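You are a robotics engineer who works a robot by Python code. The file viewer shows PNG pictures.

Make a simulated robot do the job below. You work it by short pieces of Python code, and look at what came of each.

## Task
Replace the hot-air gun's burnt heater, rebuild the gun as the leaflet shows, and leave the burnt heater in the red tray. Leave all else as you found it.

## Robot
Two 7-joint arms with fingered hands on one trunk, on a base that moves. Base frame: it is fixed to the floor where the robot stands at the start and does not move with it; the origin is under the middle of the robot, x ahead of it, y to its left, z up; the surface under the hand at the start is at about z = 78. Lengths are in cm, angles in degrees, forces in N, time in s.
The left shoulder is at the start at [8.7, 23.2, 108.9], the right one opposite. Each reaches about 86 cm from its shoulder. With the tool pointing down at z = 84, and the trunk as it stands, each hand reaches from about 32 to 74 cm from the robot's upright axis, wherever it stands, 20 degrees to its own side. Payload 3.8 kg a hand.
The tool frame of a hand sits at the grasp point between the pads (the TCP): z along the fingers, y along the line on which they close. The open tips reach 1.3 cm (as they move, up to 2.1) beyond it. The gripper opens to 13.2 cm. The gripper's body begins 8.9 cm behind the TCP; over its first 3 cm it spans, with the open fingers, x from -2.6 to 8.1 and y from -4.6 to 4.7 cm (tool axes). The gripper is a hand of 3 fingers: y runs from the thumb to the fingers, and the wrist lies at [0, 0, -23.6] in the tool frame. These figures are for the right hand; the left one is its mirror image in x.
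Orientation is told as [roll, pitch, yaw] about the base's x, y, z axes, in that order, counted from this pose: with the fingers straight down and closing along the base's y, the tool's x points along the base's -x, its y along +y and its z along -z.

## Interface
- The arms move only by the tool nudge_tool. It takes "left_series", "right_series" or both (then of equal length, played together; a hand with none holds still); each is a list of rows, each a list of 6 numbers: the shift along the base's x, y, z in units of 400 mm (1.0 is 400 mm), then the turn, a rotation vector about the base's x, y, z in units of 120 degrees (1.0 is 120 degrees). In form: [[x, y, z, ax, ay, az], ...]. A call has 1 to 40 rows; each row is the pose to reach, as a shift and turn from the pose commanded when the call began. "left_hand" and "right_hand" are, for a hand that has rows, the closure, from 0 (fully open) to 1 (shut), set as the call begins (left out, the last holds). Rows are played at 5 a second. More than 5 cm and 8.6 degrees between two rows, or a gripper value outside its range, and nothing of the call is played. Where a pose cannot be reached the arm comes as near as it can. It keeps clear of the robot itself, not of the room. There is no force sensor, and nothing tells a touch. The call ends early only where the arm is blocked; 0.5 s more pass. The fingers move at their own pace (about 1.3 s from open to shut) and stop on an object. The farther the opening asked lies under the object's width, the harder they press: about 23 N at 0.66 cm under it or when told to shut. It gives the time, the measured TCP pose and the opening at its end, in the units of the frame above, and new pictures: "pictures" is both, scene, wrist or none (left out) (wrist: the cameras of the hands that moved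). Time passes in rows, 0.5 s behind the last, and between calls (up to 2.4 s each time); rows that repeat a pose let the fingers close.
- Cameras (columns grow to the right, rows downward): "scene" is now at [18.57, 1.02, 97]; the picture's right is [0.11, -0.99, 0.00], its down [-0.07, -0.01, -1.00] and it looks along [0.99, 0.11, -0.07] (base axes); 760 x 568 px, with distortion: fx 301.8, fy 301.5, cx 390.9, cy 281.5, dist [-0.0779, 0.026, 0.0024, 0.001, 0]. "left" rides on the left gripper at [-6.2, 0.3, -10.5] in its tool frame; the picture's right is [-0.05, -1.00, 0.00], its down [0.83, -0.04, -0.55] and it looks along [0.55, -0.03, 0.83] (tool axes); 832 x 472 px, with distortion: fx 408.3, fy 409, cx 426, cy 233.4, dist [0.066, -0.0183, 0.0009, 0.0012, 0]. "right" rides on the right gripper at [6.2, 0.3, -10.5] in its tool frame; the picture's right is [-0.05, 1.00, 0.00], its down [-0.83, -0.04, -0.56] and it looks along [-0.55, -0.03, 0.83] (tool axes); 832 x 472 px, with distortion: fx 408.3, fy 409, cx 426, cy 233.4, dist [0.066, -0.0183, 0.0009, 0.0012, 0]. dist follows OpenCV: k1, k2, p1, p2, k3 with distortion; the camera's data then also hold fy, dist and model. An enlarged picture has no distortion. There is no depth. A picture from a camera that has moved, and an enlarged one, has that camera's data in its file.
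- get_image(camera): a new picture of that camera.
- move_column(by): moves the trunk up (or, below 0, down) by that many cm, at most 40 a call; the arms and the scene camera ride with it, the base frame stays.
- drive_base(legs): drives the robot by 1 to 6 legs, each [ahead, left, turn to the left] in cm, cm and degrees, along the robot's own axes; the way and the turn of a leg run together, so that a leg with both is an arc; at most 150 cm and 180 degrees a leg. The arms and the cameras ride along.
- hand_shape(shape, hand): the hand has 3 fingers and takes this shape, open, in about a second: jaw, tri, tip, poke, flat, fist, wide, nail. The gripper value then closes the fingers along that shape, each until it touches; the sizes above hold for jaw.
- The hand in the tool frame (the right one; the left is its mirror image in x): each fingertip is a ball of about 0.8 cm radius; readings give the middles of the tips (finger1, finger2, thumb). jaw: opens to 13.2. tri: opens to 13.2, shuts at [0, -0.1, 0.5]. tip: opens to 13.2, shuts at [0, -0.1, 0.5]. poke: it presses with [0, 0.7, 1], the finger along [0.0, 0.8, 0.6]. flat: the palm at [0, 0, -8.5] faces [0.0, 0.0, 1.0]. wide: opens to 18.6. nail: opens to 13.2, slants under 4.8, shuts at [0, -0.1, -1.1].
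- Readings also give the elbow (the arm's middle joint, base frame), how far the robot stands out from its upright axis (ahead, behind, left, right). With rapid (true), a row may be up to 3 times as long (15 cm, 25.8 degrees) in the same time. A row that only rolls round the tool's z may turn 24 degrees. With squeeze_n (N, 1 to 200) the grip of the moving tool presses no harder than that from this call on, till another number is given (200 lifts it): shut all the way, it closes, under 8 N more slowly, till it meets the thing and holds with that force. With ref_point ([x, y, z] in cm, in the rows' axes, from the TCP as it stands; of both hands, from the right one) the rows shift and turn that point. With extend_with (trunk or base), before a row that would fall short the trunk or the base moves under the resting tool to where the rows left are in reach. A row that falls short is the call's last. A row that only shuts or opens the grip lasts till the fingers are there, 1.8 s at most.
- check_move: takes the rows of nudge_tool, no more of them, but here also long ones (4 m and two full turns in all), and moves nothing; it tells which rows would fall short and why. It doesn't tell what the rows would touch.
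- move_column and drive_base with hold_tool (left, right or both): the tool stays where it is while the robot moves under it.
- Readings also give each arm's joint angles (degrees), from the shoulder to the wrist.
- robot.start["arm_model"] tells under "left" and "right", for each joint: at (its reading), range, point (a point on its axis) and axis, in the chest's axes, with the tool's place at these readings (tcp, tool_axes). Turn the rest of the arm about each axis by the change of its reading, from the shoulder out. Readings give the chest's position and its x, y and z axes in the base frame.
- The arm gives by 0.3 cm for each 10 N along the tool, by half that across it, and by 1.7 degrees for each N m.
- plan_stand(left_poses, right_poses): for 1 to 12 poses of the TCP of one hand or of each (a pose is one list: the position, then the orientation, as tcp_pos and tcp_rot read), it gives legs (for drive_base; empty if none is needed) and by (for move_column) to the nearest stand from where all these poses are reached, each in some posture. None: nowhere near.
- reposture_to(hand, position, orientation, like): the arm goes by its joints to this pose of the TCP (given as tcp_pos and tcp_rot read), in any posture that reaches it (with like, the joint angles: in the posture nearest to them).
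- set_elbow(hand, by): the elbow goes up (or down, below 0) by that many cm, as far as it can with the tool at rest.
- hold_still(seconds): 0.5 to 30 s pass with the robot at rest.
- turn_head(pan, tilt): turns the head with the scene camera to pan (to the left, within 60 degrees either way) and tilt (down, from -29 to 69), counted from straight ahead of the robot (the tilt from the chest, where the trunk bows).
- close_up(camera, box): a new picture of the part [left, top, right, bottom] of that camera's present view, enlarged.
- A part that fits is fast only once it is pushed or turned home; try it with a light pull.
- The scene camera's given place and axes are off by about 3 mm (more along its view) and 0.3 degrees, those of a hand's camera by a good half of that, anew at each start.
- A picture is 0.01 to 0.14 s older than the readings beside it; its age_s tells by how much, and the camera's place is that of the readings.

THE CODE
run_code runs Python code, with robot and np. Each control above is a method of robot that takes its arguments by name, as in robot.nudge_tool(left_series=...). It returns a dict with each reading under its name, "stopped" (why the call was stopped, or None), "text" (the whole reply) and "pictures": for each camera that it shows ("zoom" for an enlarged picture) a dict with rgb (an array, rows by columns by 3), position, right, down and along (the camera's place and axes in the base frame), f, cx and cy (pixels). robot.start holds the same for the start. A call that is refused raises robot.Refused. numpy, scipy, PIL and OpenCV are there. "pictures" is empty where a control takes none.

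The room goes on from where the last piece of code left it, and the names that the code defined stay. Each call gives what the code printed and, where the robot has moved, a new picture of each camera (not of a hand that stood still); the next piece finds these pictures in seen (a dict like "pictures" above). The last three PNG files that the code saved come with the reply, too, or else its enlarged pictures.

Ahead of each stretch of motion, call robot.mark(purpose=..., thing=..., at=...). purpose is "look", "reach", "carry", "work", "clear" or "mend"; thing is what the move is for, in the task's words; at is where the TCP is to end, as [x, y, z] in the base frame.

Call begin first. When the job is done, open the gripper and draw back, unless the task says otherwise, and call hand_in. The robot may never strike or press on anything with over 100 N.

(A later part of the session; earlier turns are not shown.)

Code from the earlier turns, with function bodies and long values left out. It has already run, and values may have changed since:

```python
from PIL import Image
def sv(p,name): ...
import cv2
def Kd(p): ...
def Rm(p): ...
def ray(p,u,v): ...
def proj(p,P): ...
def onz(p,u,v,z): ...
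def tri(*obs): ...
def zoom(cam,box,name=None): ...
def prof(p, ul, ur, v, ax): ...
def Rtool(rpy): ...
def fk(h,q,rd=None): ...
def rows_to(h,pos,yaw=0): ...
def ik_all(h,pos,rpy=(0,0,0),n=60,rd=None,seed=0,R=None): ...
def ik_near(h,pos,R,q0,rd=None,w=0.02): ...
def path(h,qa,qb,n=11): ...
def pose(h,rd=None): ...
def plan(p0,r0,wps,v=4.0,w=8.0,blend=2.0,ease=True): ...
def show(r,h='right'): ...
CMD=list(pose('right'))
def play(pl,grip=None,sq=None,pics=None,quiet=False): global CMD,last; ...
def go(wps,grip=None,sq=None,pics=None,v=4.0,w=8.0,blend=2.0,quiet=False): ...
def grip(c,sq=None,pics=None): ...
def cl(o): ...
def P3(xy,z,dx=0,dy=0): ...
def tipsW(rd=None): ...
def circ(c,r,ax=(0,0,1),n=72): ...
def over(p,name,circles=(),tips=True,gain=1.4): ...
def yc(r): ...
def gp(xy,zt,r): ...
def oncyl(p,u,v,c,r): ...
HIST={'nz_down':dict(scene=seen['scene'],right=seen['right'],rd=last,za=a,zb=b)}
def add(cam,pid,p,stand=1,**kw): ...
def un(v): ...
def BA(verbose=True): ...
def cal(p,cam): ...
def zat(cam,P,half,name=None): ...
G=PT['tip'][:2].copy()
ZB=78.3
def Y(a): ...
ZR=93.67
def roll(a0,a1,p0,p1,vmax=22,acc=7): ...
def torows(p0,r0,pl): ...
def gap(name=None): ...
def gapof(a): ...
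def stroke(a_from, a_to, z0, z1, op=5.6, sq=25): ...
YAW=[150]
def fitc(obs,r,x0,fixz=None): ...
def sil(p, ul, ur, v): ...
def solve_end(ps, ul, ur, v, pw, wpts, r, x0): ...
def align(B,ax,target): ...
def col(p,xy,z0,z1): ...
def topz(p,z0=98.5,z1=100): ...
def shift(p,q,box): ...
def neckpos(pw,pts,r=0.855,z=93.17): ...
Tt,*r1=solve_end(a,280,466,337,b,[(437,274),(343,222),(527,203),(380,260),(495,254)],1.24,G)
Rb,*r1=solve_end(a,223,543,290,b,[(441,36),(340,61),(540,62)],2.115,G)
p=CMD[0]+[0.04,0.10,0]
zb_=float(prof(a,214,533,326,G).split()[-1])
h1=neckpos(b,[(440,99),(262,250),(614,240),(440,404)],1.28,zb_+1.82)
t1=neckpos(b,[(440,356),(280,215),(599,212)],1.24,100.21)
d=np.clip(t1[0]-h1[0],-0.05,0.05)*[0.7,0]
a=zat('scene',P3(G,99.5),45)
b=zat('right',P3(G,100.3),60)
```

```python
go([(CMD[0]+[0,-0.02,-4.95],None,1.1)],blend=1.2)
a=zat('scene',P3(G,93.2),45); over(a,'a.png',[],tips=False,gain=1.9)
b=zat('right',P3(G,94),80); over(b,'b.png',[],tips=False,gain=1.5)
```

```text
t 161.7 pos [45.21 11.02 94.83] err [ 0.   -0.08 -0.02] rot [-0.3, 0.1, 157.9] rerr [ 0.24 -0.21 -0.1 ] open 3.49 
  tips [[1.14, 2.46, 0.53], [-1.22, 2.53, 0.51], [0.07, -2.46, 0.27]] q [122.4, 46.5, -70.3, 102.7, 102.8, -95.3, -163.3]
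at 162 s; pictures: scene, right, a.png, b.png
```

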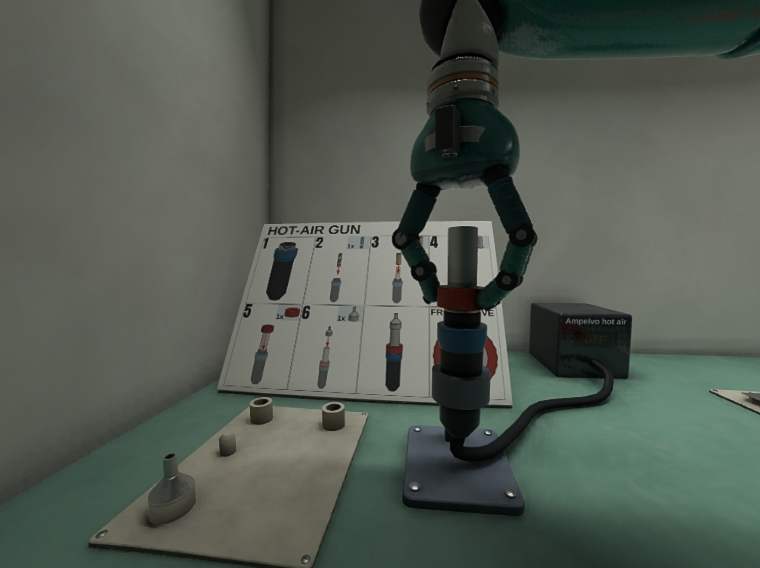

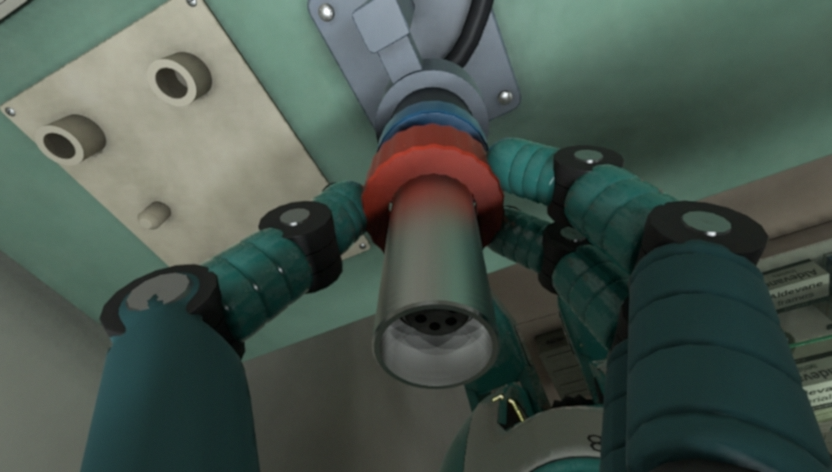

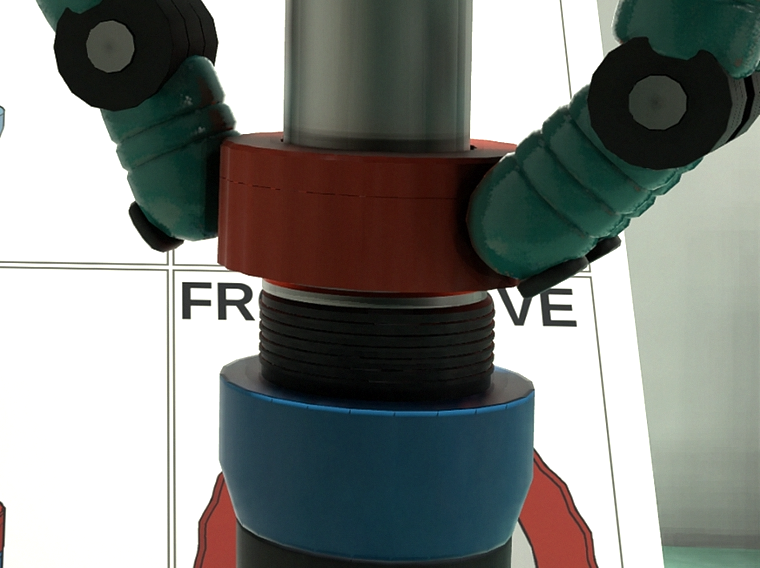

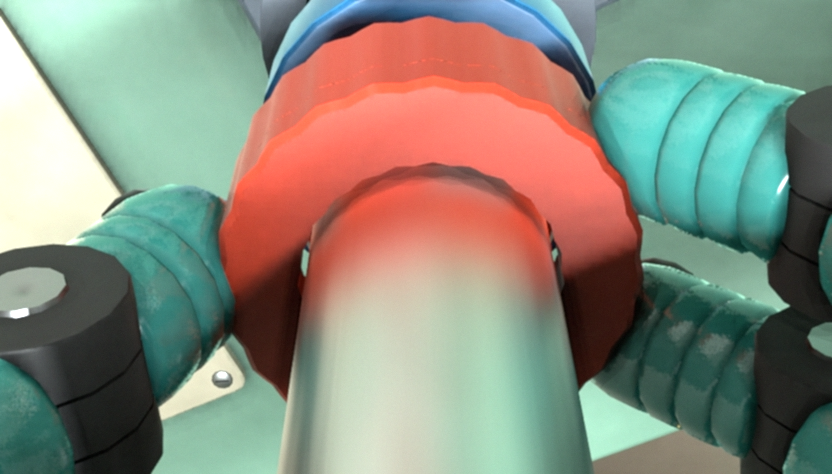

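```python
g0=gap('c.png'); print('gap',g0)
print('blue',neckpos(b,[(266,100),(305,38),(594,95),(556,32)],2.09,91.8),'ring',neckpos(b,[(430,15),(300,66),(560,64)],2.115,93.4))
go([(CMD[0]+[0,-0.03,-0.1],None,0.15),(CMD[0]+[0,-0.03,-0.95],None,0.3)],blend=0.5)
print('gap',gap())
```

```text
gap [1.18 1.17 1.16 1.15]
blue (array([45.05, 10.67]), array([-0.01,  0.01,  0.01, -0.01])) ring (array([45.19, 10.64]), array([-0.02,  0.02,  0.02]))
t 163.1 pos [44.96 11.02 94.03] err [-0.25 -0.05  0.13] rot [-0.2, 0.1, 157.9] rerr [ 0.15 -0.17 -0.1 ] open 3.49 
  tips [[1.14, 2.46, 0.53], [-1.22, 2.53, 0.51], [0.07, -2.46, 0.27]] q [121.6, 46.4, -70.6, 103.3, 102.0, -94.8, -163.0]
gap [0.64 0.64 0.64 0.63]
at 163 s; pictures: scene, right, c.png, a.png
```

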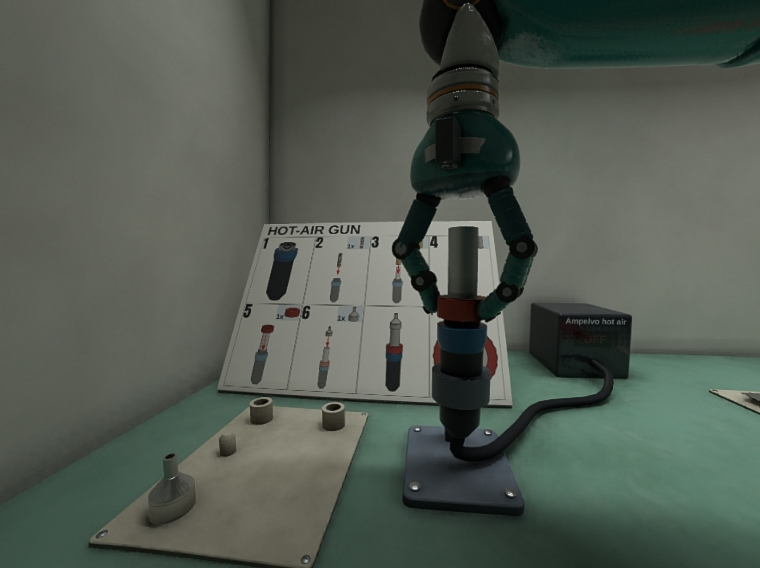

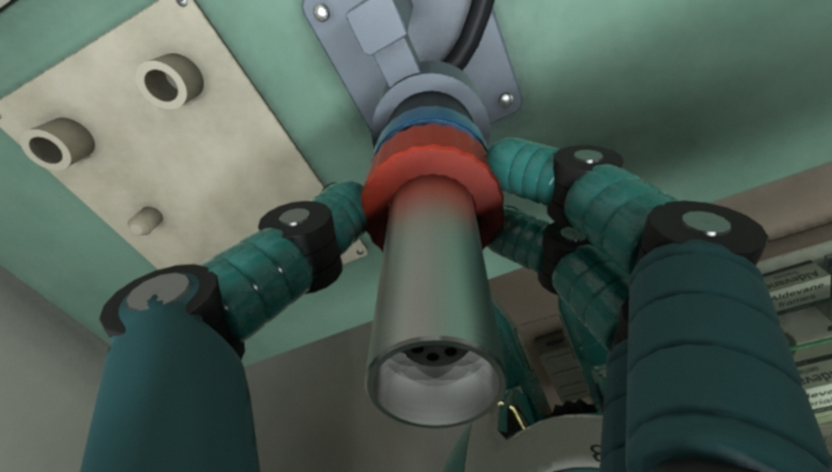

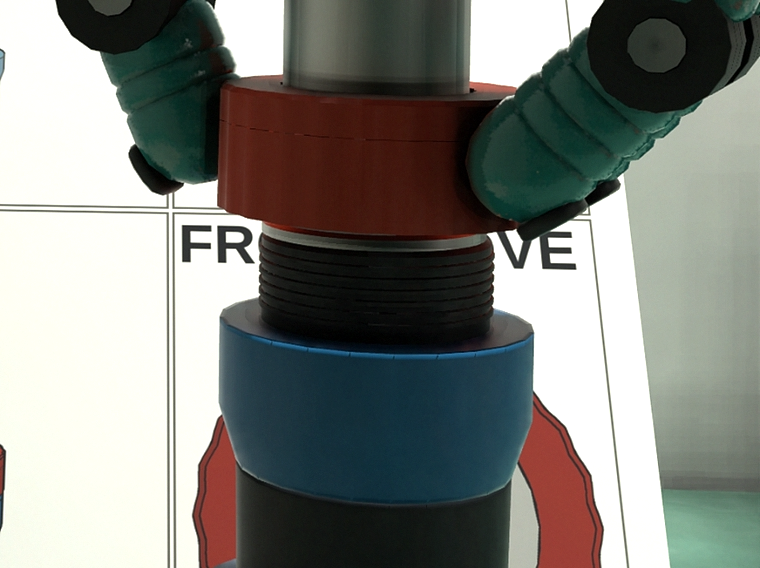

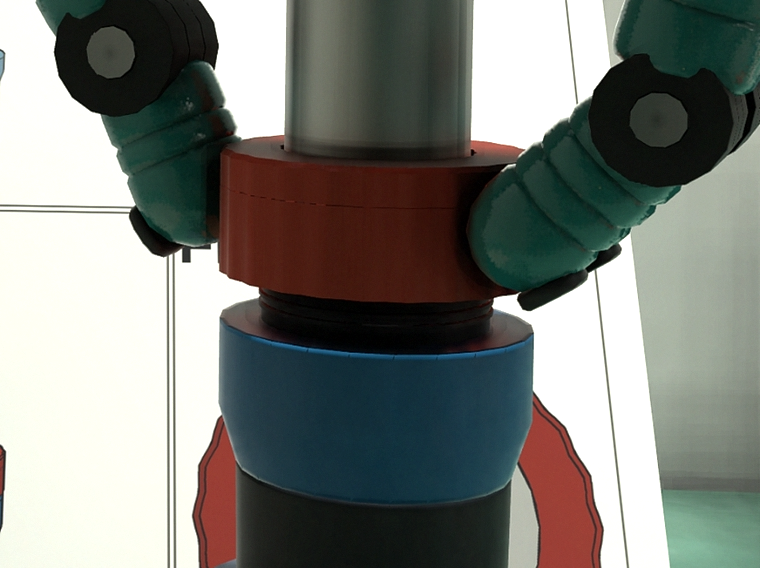

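```python
Gc=np.array([45.16,10.82]); e0=np.r_[CMD[0][:2]-Gc,0]; z0=CMD[0][2]; print(e0,z0)
pl=roll(158,-178,[0,0,z0],[0,0,z0-0.17],vmax=20,acc=4)
pl=[(P3(Gc,p[2])+(r*Y(158).inv()).apply(e0),r) for p,r in pl]
robot.mark(purpose='work',thing='red ring nut',at=list(pl[-1][0]))
try: play(pl)
except robot.Refused as ex: print('refused',ex)
else: YAW[0]=-178; print('gap',gap())
```

```text
[0.05 0.25 0.  ] 93.9
t 167.8 pos [45.05 11.02 93.78] err [-0.05 -0.05  0.05] rot [0.1, 0.2, -178.2] rerr [-0.09 -0.2  -0.2 ] open 3.5 
  tips [[1.14, 2.46, 0.53], [-1.22, 2.53, 0.51], [0.07, -2.46, 0.27]] q [148.3, 46.9, -106.5, 103.6, 121.1, -69.7, 163.5]
gap [0.49 0.49 0.5  0.5 ]
at 168 s; pictures: scene, right, a.png
```

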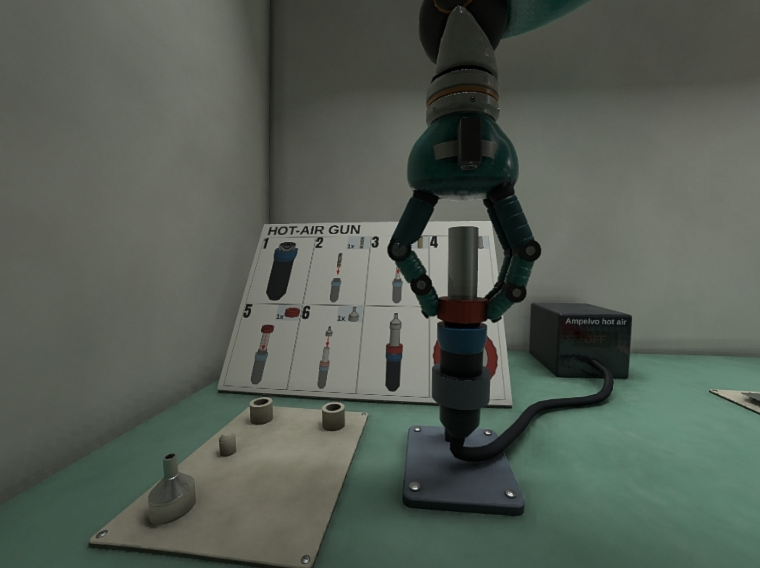

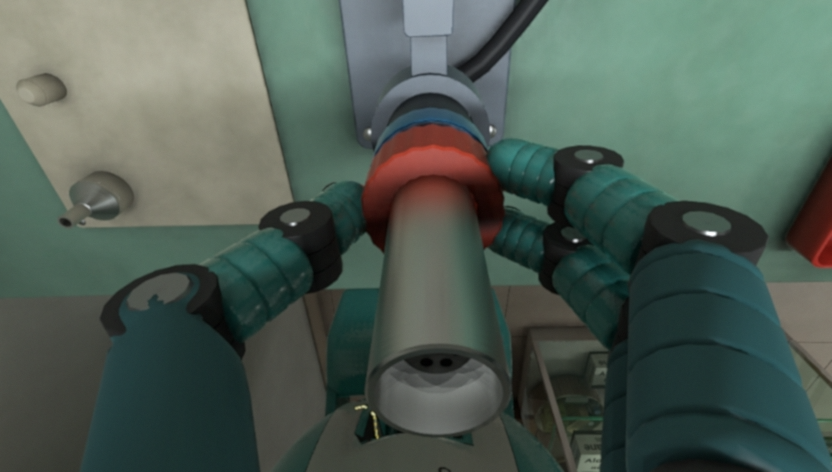

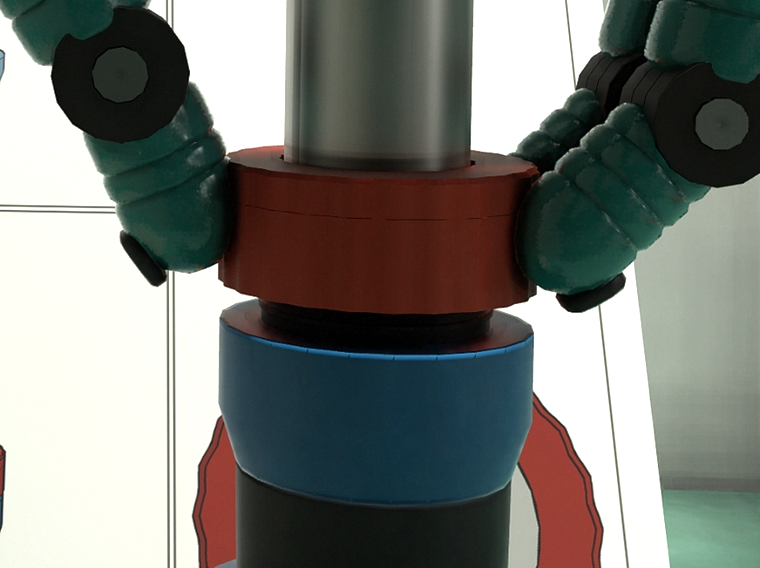

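```python
robot.mark(purpose='work',thing='red ring nut',at=list(P3(G,ZR+0.05)))
stroke(160,-178,ZR+0.27,ZR+0.11); print(gap('b.png'))
stroke(120,-140,ZR+0.14,ZR+0.02); print(gap())
```

```text
t 174.4 pos [45.14 10.81 93.98] err [ 0.   -0.    0.04] rot [0.2, -0.2, 160.1] rerr [-0.12  0.26  0.1 ] open 3.58 
  tips [[1.17, 2.28, 0.51], [-1.22, 2.41, 0.5], [0.04, -2.79, 0.34]] q [121.3, 46.7, -70.5, 103.5, 102.0, -94.9, -165.4]
t 178.3 pos [44.94 10.96 93.77] err [-0.2   0.15 -0.01] rot [0.0, 0.1, -178.2] rerr [ 0.  -0.1 -0.2] open 3.39 
  tips [[1.18, 2.25, 0.51], [-1.24, 2.31, 0.5], [-0.01, -2.74, 0.4]] q [147.1, 47.6, -105.1, 103.9, 120.0, -70.5, 163.9]
[0.35 0.35 0.35 0.35]
t 184.7 pos [44.96 10.96 93.77] err [-0.18  0.15 -0.04] rot [0.0, 0.0, 119.9] rerr [ 0.   0.  -0.1] open 3.25 
  tips [[1.23, 2.29, 0.5], [-1.19, 2.31, 0.5], [0.06, -2.67, 0.38]] q [123.7, 47.5, -73.5, 103.8, 103.4, -92.6, -125.6]
t 187.7 pos [45.22 10.9  93.63] err [ 0.08  0.09 -0.06] rot [0.2, 0.2, -140.2] rerr [-0.03 -0.28 -0.2 ] open 3.24 
  tips [[1.23, 2.29, 0.5], [-1.22, 2.45, 0.48], [0.0, -2.59, 0.39]] q [142.8, 48.3, -99.7, 104.0, 116.4, -73.9, 128.1]
[0.25 0.25 0.25 1.21]
at 188 s; pictures: scene, right, b.png, a.png
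```

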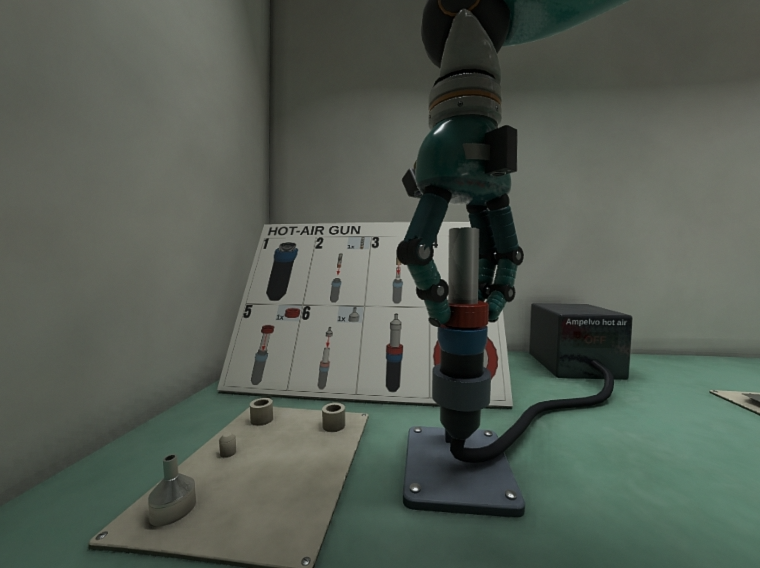

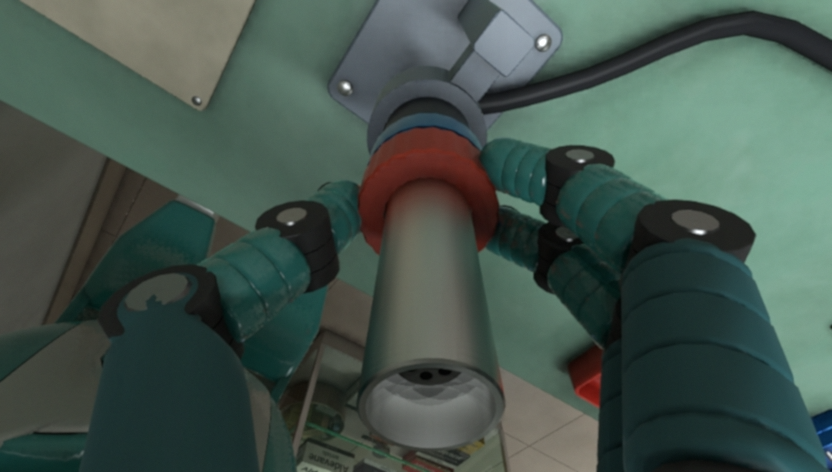

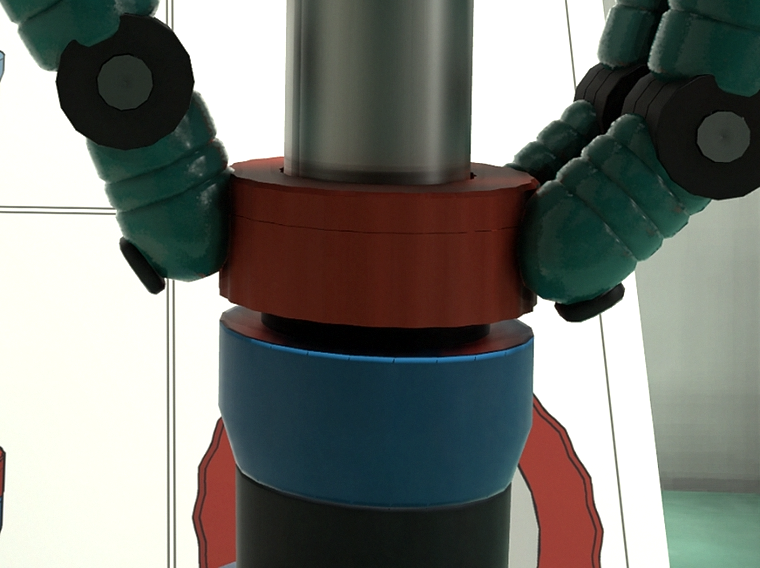

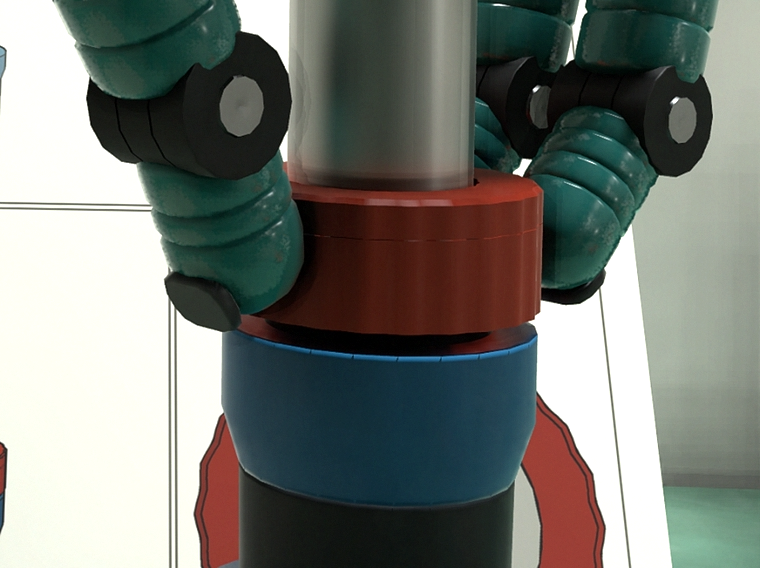

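```python
robot.mark(purpose='work',thing='red ring nut',at=list(P3(G,ZR)))
pl=[(CMD[0].copy(),CMD[1])]*3+roll(-140,130,CMD[0],P3(G,ZR+0.04),vmax=23.5,acc=10)
play(pl,grip=cl(5.6),quiet=True); grip(1.0,sq=25)
w0=cal(zoom('right',[340,110,520,260]),'right')
play(roll(130,-14,P3(G,ZR+0.04),P3(G,ZR-0.03),vmax=18,acc=4)); YAW[0]=-14
w1=cal(zoom('right',[340,110,520,260]),'right')
print(gap()); over(w0,'b.png',tips=False,gain=1.4); over(w1,'c.png',tips=False,gain=1.4)
```

```text
t 193.7 pos [45.15 10.78 93.66] err [ 0.01 -0.03 -0.05] rot [0.0, -0.3, 129.7] rerr [ 0.23  0.19 -0.3 ] open 3.33 
  tips [[1.08, 2.28, 0.48], [-1.26, 2.32, 0.55], [-0.01, -2.71, 0.4]] q [122.8, 47.4, -72.9, 103.9, 102.9, -92.8, -135.4]
t 196.7 pos [45.03 10.87 93.6 ] err [-0.11  0.06 -0.04] rot [0.1, -0.3, -14.0] rerr [ 0.02 -0.32  0.  ] open 3.27 
  tips [[1.08, 2.28, 0.48], [-1.22, 2.46, 0.5], [0.05, -2.55, 0.37]] q [130.9, 48.8, -84.0, 104.4, 107.9, -84.6, 6.5]
[0.19 0.19 0.19 0.19]
at 197 s; pictures: scene, right, a.png, b.png, c.png
```

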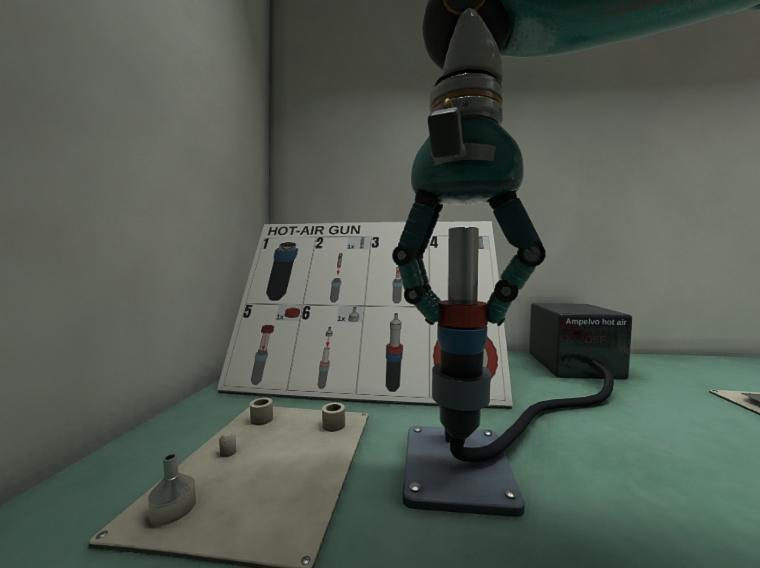

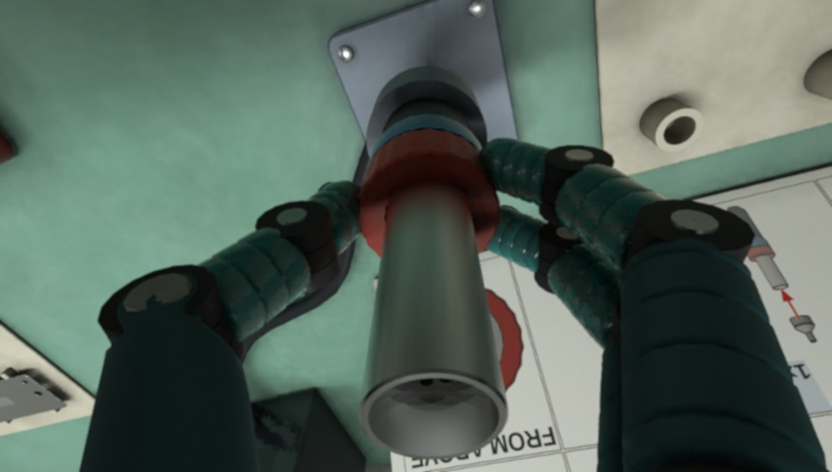

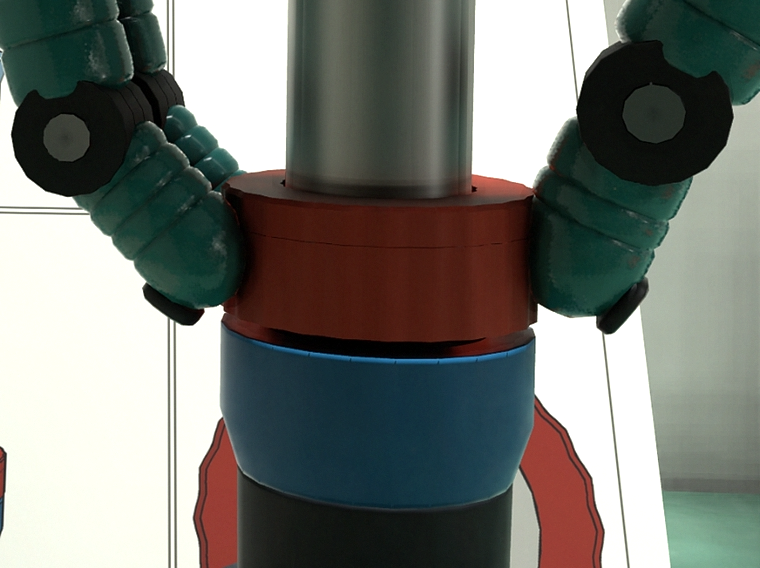

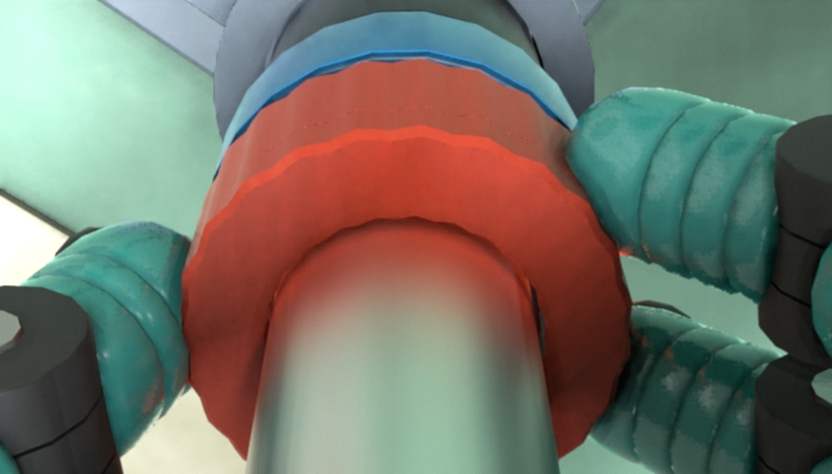

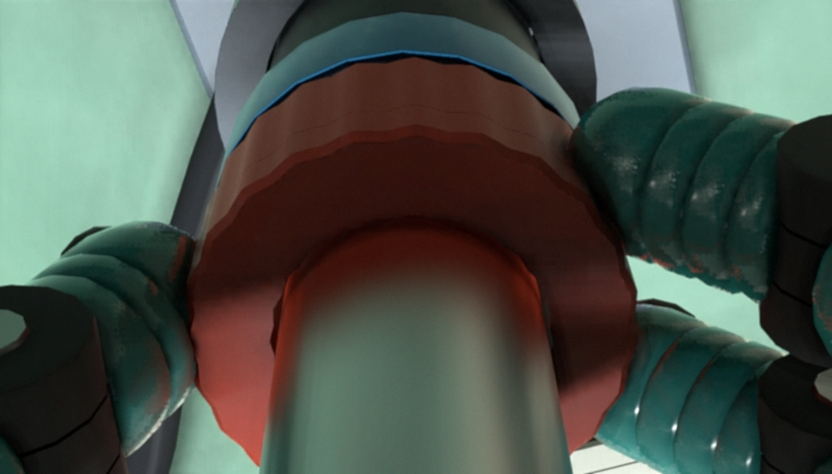

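```python
play(roll(-14,-36,CMD[0],CMD[0],vmax=5,acc=3)); YAW[0]=-36
w2=cal(zoom('right',[340,110,520,260]),'right')
print(gap()); over(w2,'c.png',tips=False,gain=1.6)
```

```text
t 198.3 pos [44.78 11.03 93.69] err [-0.36  0.22  0.05] rot [0.3, 0.2, -35.4] rerr [ 0.36 -0.01  0.6 ] open 3.27 
  tips [[1.14, 2.11, 0.43], [-1.19, 2.54, 0.51], [0.05, -2.55, 0.37]] q [132.1, 48.8, -85.9, 104.4, 109.1, -82.9, 27.5]
[0.19 0.19 0.19 0.19]
at 198 s; pictures: scene, right, a.png, c.png
```

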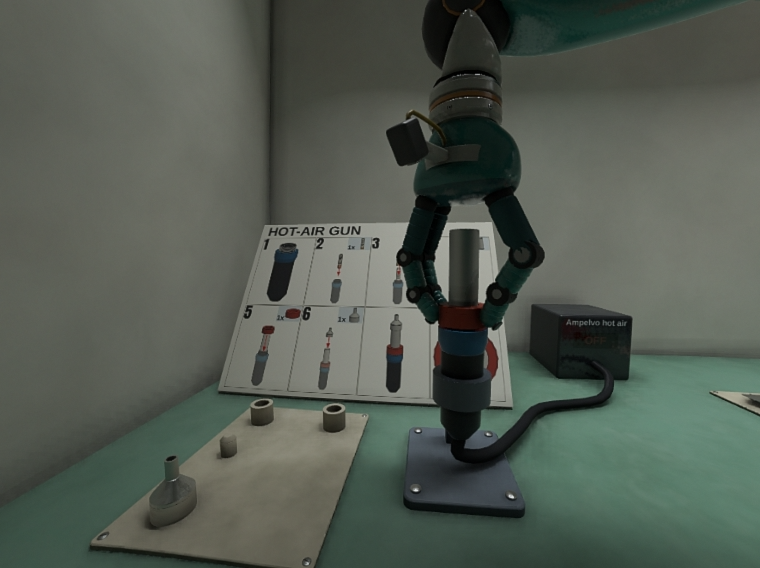

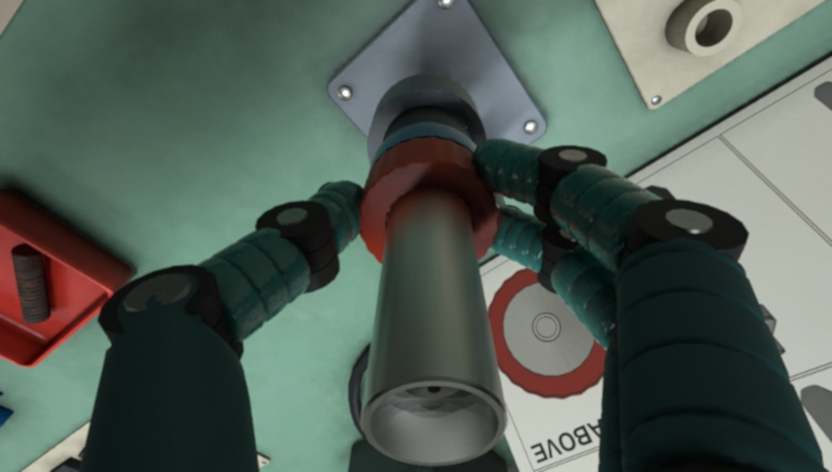

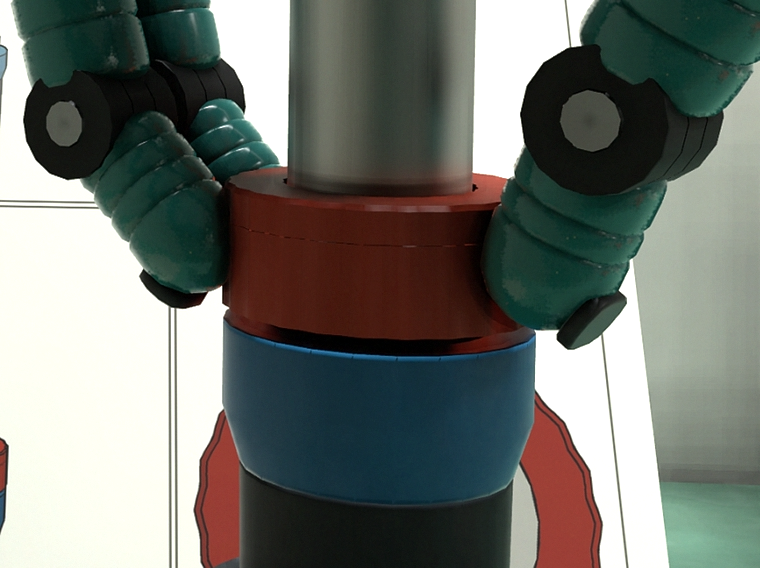

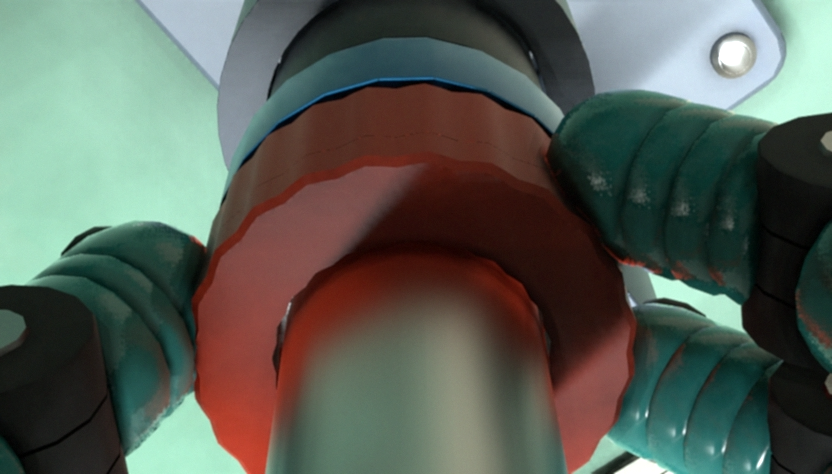

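```python
s0_=zat('scene',P3(G,92.8),45)
play(roll(-36,-43,CMD[0],CMD[0],vmax=4,acc=3)); YAW[0]=-43
w3=cal(zoom('right',[340,110,520,260]),'right'); over(w3,'c.png',tips=False,gain=1.6)
s1_=zat('scene',P3(G,92.8),45)
A=np.vstack([np.clip(x['rgb'][160:370,200:560].astype(float)*3.2,0,255) for x in (cal(HIST['ring_orig'],'scene'),s0_,s1_)]).astype(np.uint8)
Image.fromarray(cv2.resize(A,None,fx=1.8,fy=1.8,interpolation=cv2.INTER_CUBIC)).save('a.png')
np.set_printoptions(precision=3); print(gapof(cal(HIST['ring_orig'],'scene')),gapof(s0_),gapof(s1_)); np.set_printoptions(precision=2)
```

```text
t 199.2 pos [44.7  11.08 93.56] err [-0.44  0.27 -0.08] rot [0.0, 0.3, -42.1] rerr [0.2  0.22 0.9 ] open 3.27 
  tips [[1.22, 1.89, 0.54], [-1.19, 2.54, 0.51], [0.05, -2.55, 0.37]] q [133.4, 48.6, -87.5, 104.1, 110.2, -82.1, 33.8]
[0.19  0.19  0.195 0.185] [0.195 0.19  0.19  0.19 ] [0.2   0.195 0.195 0.19 ]
at 199 s; pictures: scene, right, c.png, a.png
```

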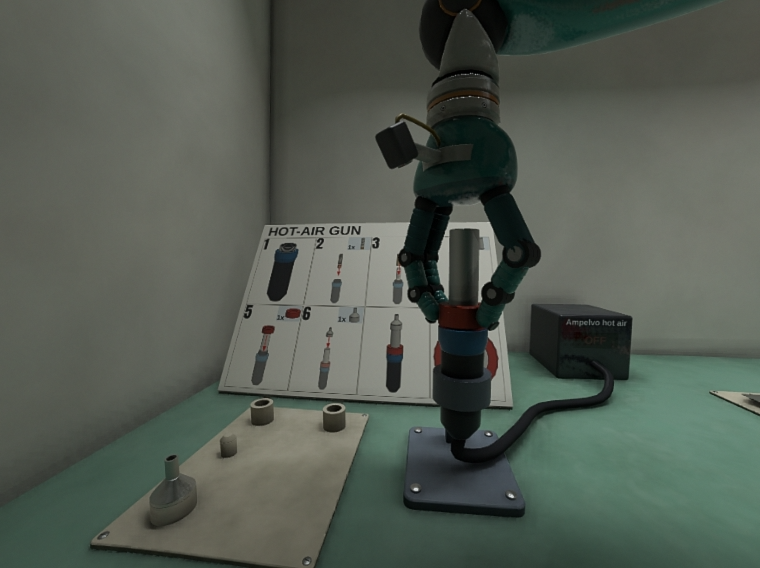

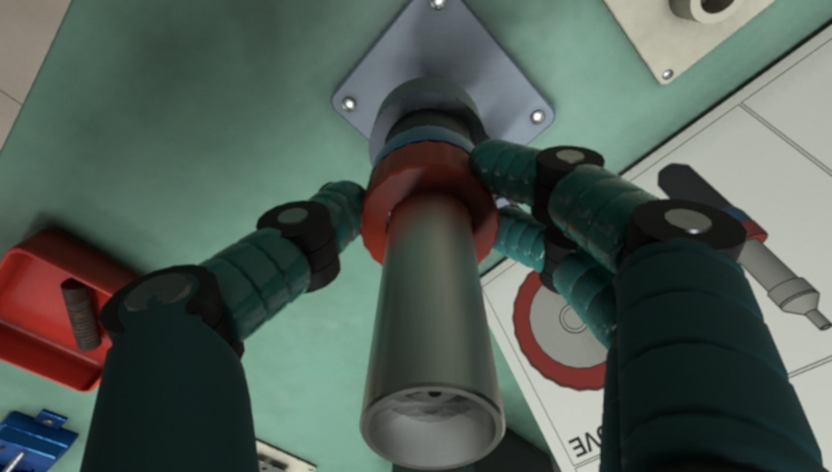

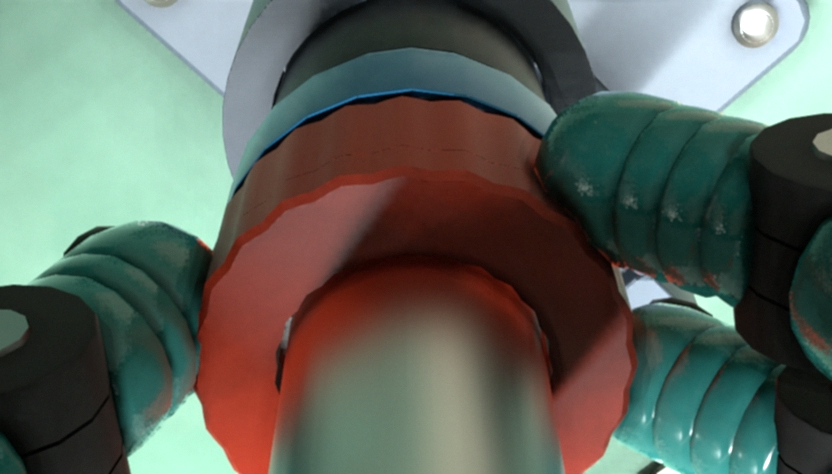

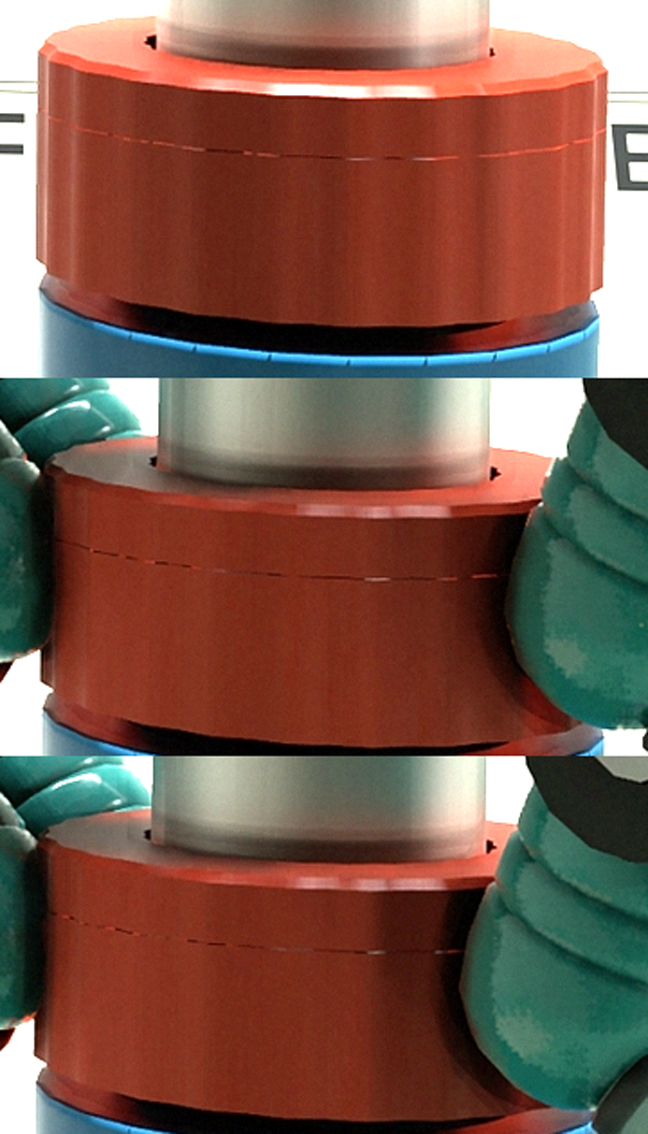

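```python
robot.mark(purpose='clear',thing='red ring nut',at=list(P3(G,103.3)))
play([(CMD[0].copy(),CMD[1])]*4,grip=cl(5.6),quiet=True)
tg=np.array([38.2,33.15,79.92])
robot.mark(purpose='reach',thing='nozzle',at=list(tg))
go([(P3(G,103.3),Y(-30),2.5),([43,19,102.5],Y(-15)),(P3(tg,86),Y(0)),(tg,None,1.6)],grip=cl(4.6))
NZ2=np.array([38.14,33.24]); nz=[(P3(NZ2,ZB),1.475),(P3(NZ2,ZB+1.46),1.475),(P3(NZ2,ZB+4.27),.44)]
a=zat('scene',P3(NZ2,80),60); over(a,'a.png',nz,gain=2)
b=zat('right',P3(NZ2,80),100); over(b,'b.png',nz,gain=1.6)
c=zat('scene',P3(G,96),62); over(c,'c.png',[(P3(G,100.2),1.24),(P3(G,93.86),2.115)],tips=False,gain=1.6)
```

```text
t 205.0 pos [38.06 33.14 80.05] err [-0.14 -0.01  0.13] rot [0.0, 0.2, 0.1] rerr [-0.   0.2  0.1] open 4.5 
  tips [[1.19, 3.1, 0.45], [-1.14, 3.09, 0.65], [-0.01, -3.19, 0.43]] q [127.2, 5.7, -90.7, 75.5, 100.6, -74.6, 4.4]
at 205 s; pictures: scene, right, a.png, b.png, c.png
```

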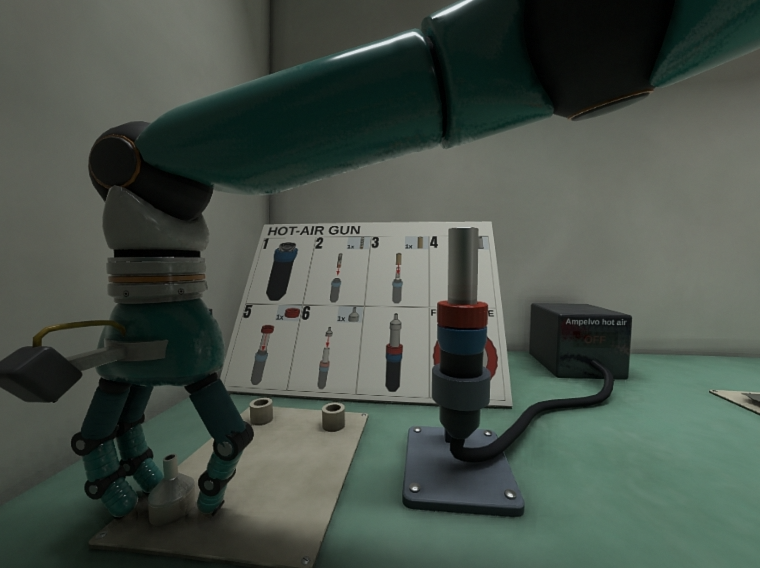

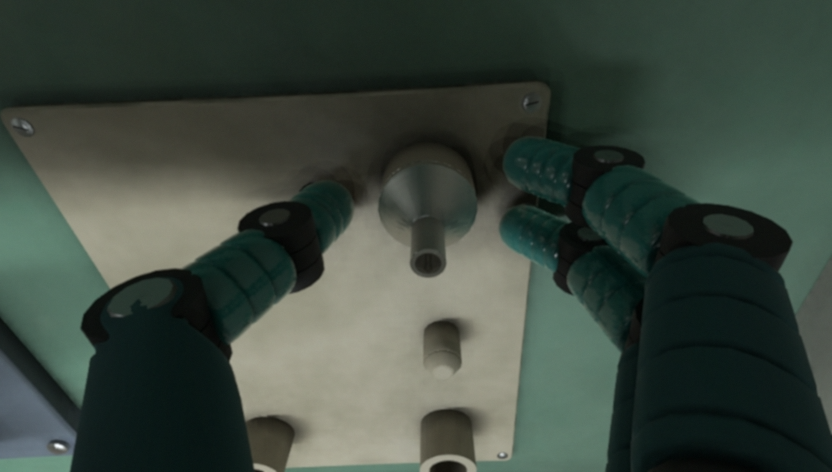

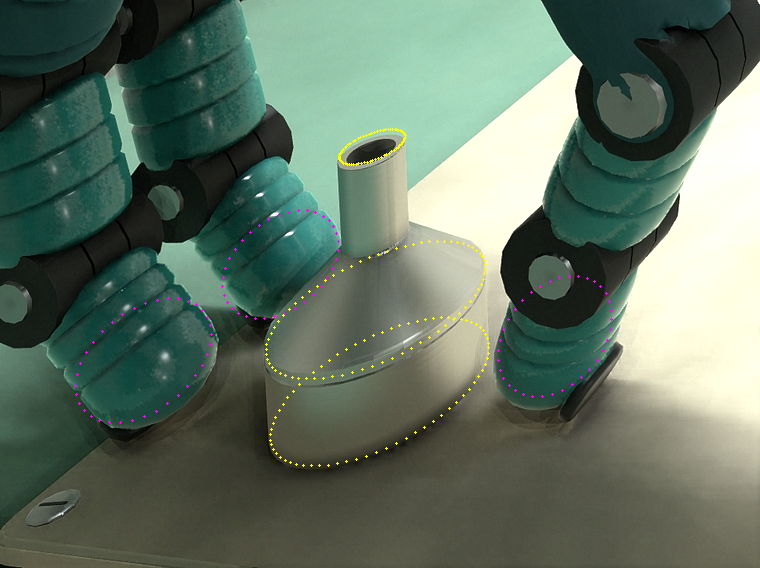

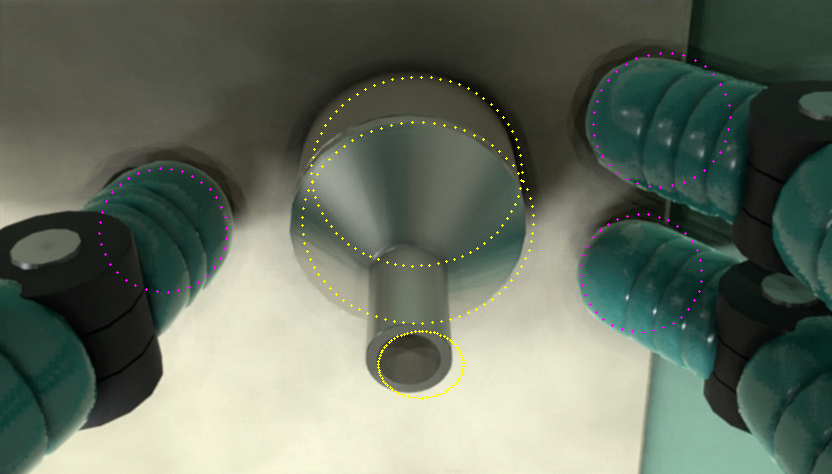

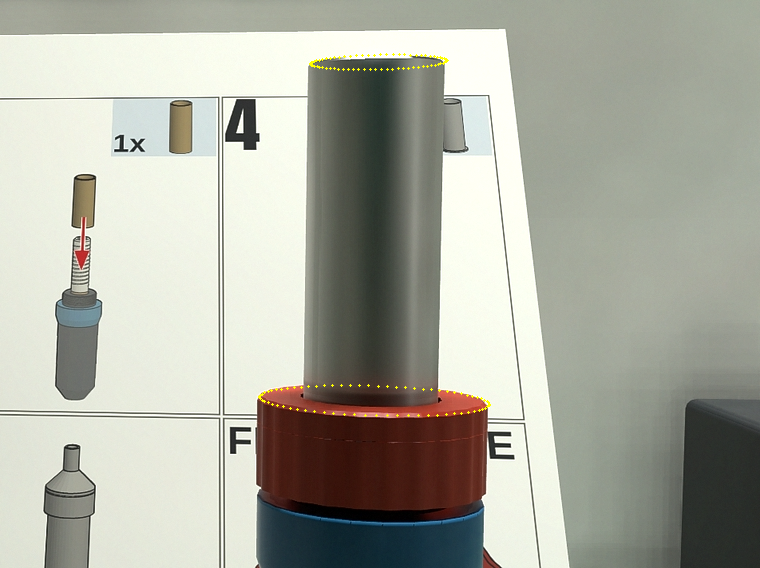

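```python
play([(CMD[0]+[0,-0.17,-0.07],CMD[1])],quiet=True); grip(1.0,sq=18)
tg=np.array([45.18,10.7,102.25])
robot.mark(purpose='carry',thing='nozzle',at=list(tg))
go([(CMD[0]+[0,0,3],None,2),([42.5,21,100],),([44.8,14,103.6],),(P3(tg,103.5),None,2.5),(tg,None,1)])
a=zat('scene',P3(G,101.8),45); over(a,'a.png',[],tips=False,gain=1.8)
b=zat('right',P3(G,101),105); over(b,'b.png',[],tips=False,gain=1.5)
```

```text
t 207.3 pos [38.12 32.86 80.08] err [-0.08 -0.12  0.23] rot [0.0, 0.2, 0.1] rerr [-0.   0.2  0.1] open 2.15 
  tips [[1.19, 1.84, 0.47], [-1.26, 1.77, 0.52], [0.11, -1.93, 0.37]] q [127.2, 6.0, -90.7, 75.9, 100.5, -74.5, 4.5]
t 210.5 pos [ 45.14  10.68 102.15] err [-0.04 -0.02 -0.1 ] rot [0.0, 0.2, 0.2] rerr [-0.   0.2  0.2] open 2.14 
  tips [[1.19, 1.84, 0.47], [-1.26, 1.77, 0.52], [0.05, -1.89, 0.4]] q [135.4, 49.1, -76.9, 97.6, 114.2, -95.1, -10.5]
at 211 s; pictures: scene, right, a.png, b.png
```

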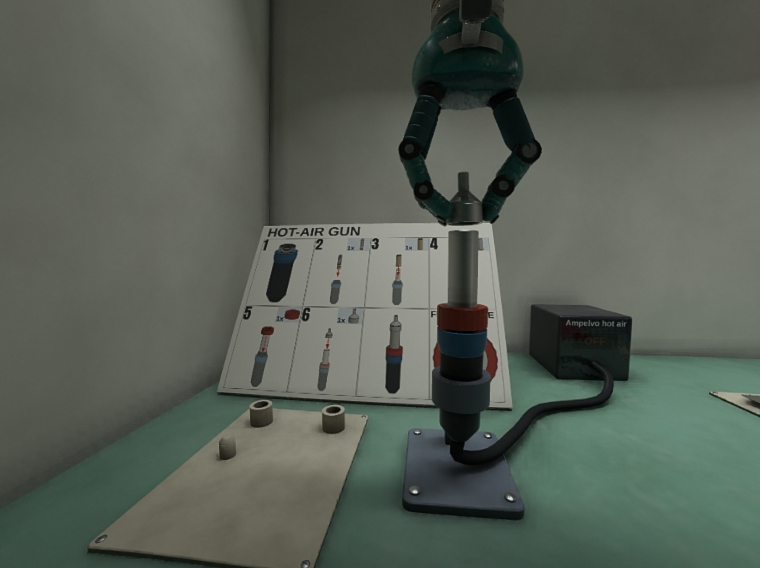

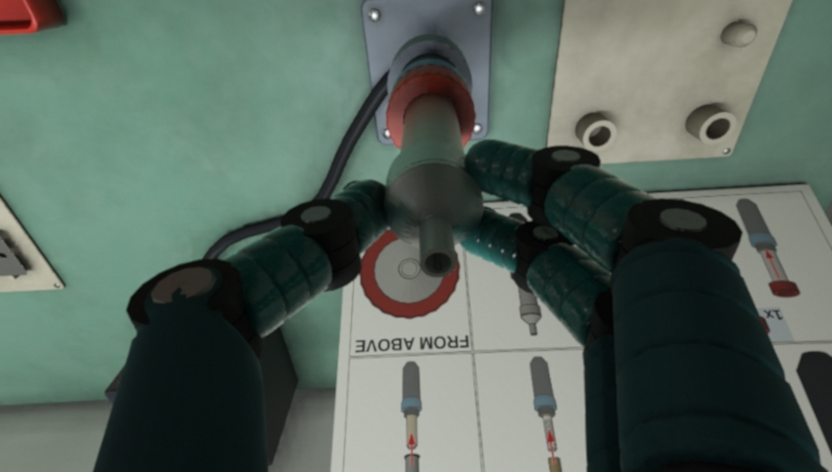

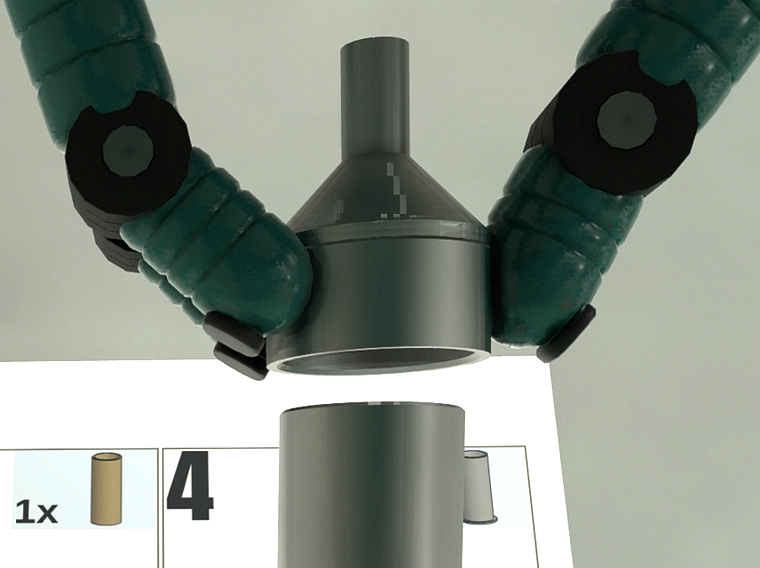

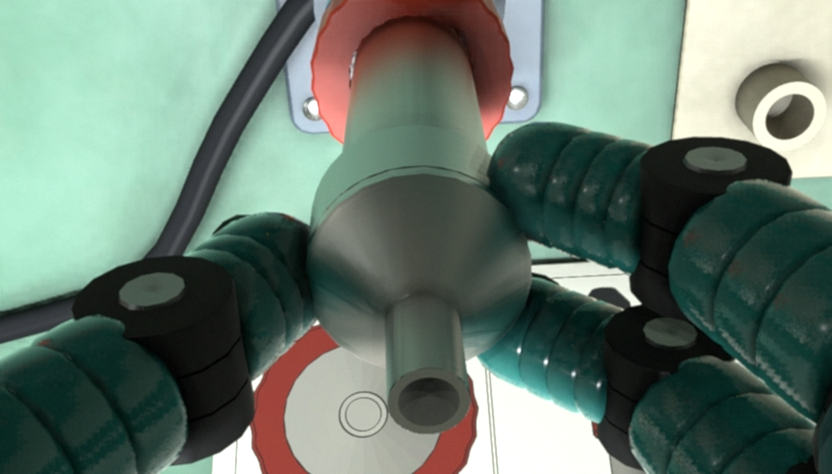

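```python
n2=zat('right',P3(G,97.5,-1.0),52)
im=n2['rgb'].astype(float); im=np.clip((im-np.percentile(im,2))*2.2,0,255).astype(np.uint8); Image.fromarray(im).save('c.png')
B,*r1=solve_end(a,266.5,491,360,b,[(416,126),(343,150),(487,152)],1.475,G); print('bottom',B,r1)
Bg,*r1=solve_end(a,265,490,244,b,[(420,166),(308,258),(532,262)],1.475,G); print('groove',Bg,r1)
Tp,*r1=solve_end(a,340.5,409.5,45,b,[(429,368),(387,400),(472,400),(429,433)],0.44,G); print('tip',Tp,r1,np.degrees(un(Tp-B)[:2]))
print('tube',prof(a,280,465,412,G),'ring hole',neckpos(b,[(412,15),(350,72),(474,66)],1.28,93.9),'ring',neckpos(b,[(313,75),(514,70),(335,15),(492,12)],2.115,93.86))
over(n2,'b.png',[(B,1.475),(Bg,1.475),(P3(G,93.9),1.28),(P3(G,93.86),2.115)],tips=False,gain=1.6)
```

```text
bottom [ 44.99  10.8  100.86] ['wrist side off -0.06', array([ 0.01, -0.01, -0.01])]
groove [ 44.92  10.85 102.41] ['wrist side off -0.04', array([-0.  ,  0.02,  0.02])]
tip [ 44.99  10.9  105.07] ['wrist side off -0.03', array([ 0.  , -0.01, -0.01,  0.  ])] [0.1  1.38]
tube dia 2.47 off 0.03 z 100.17 ring hole (array([45.11, 10.78]), array([ 0.  , -0.02, -0.02])) ring (array([45.23, 10.8 ]), array([ 0.01,  0.02,  0.  , -0.01]))
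at 211 s; pictures: c.png, b.png
```

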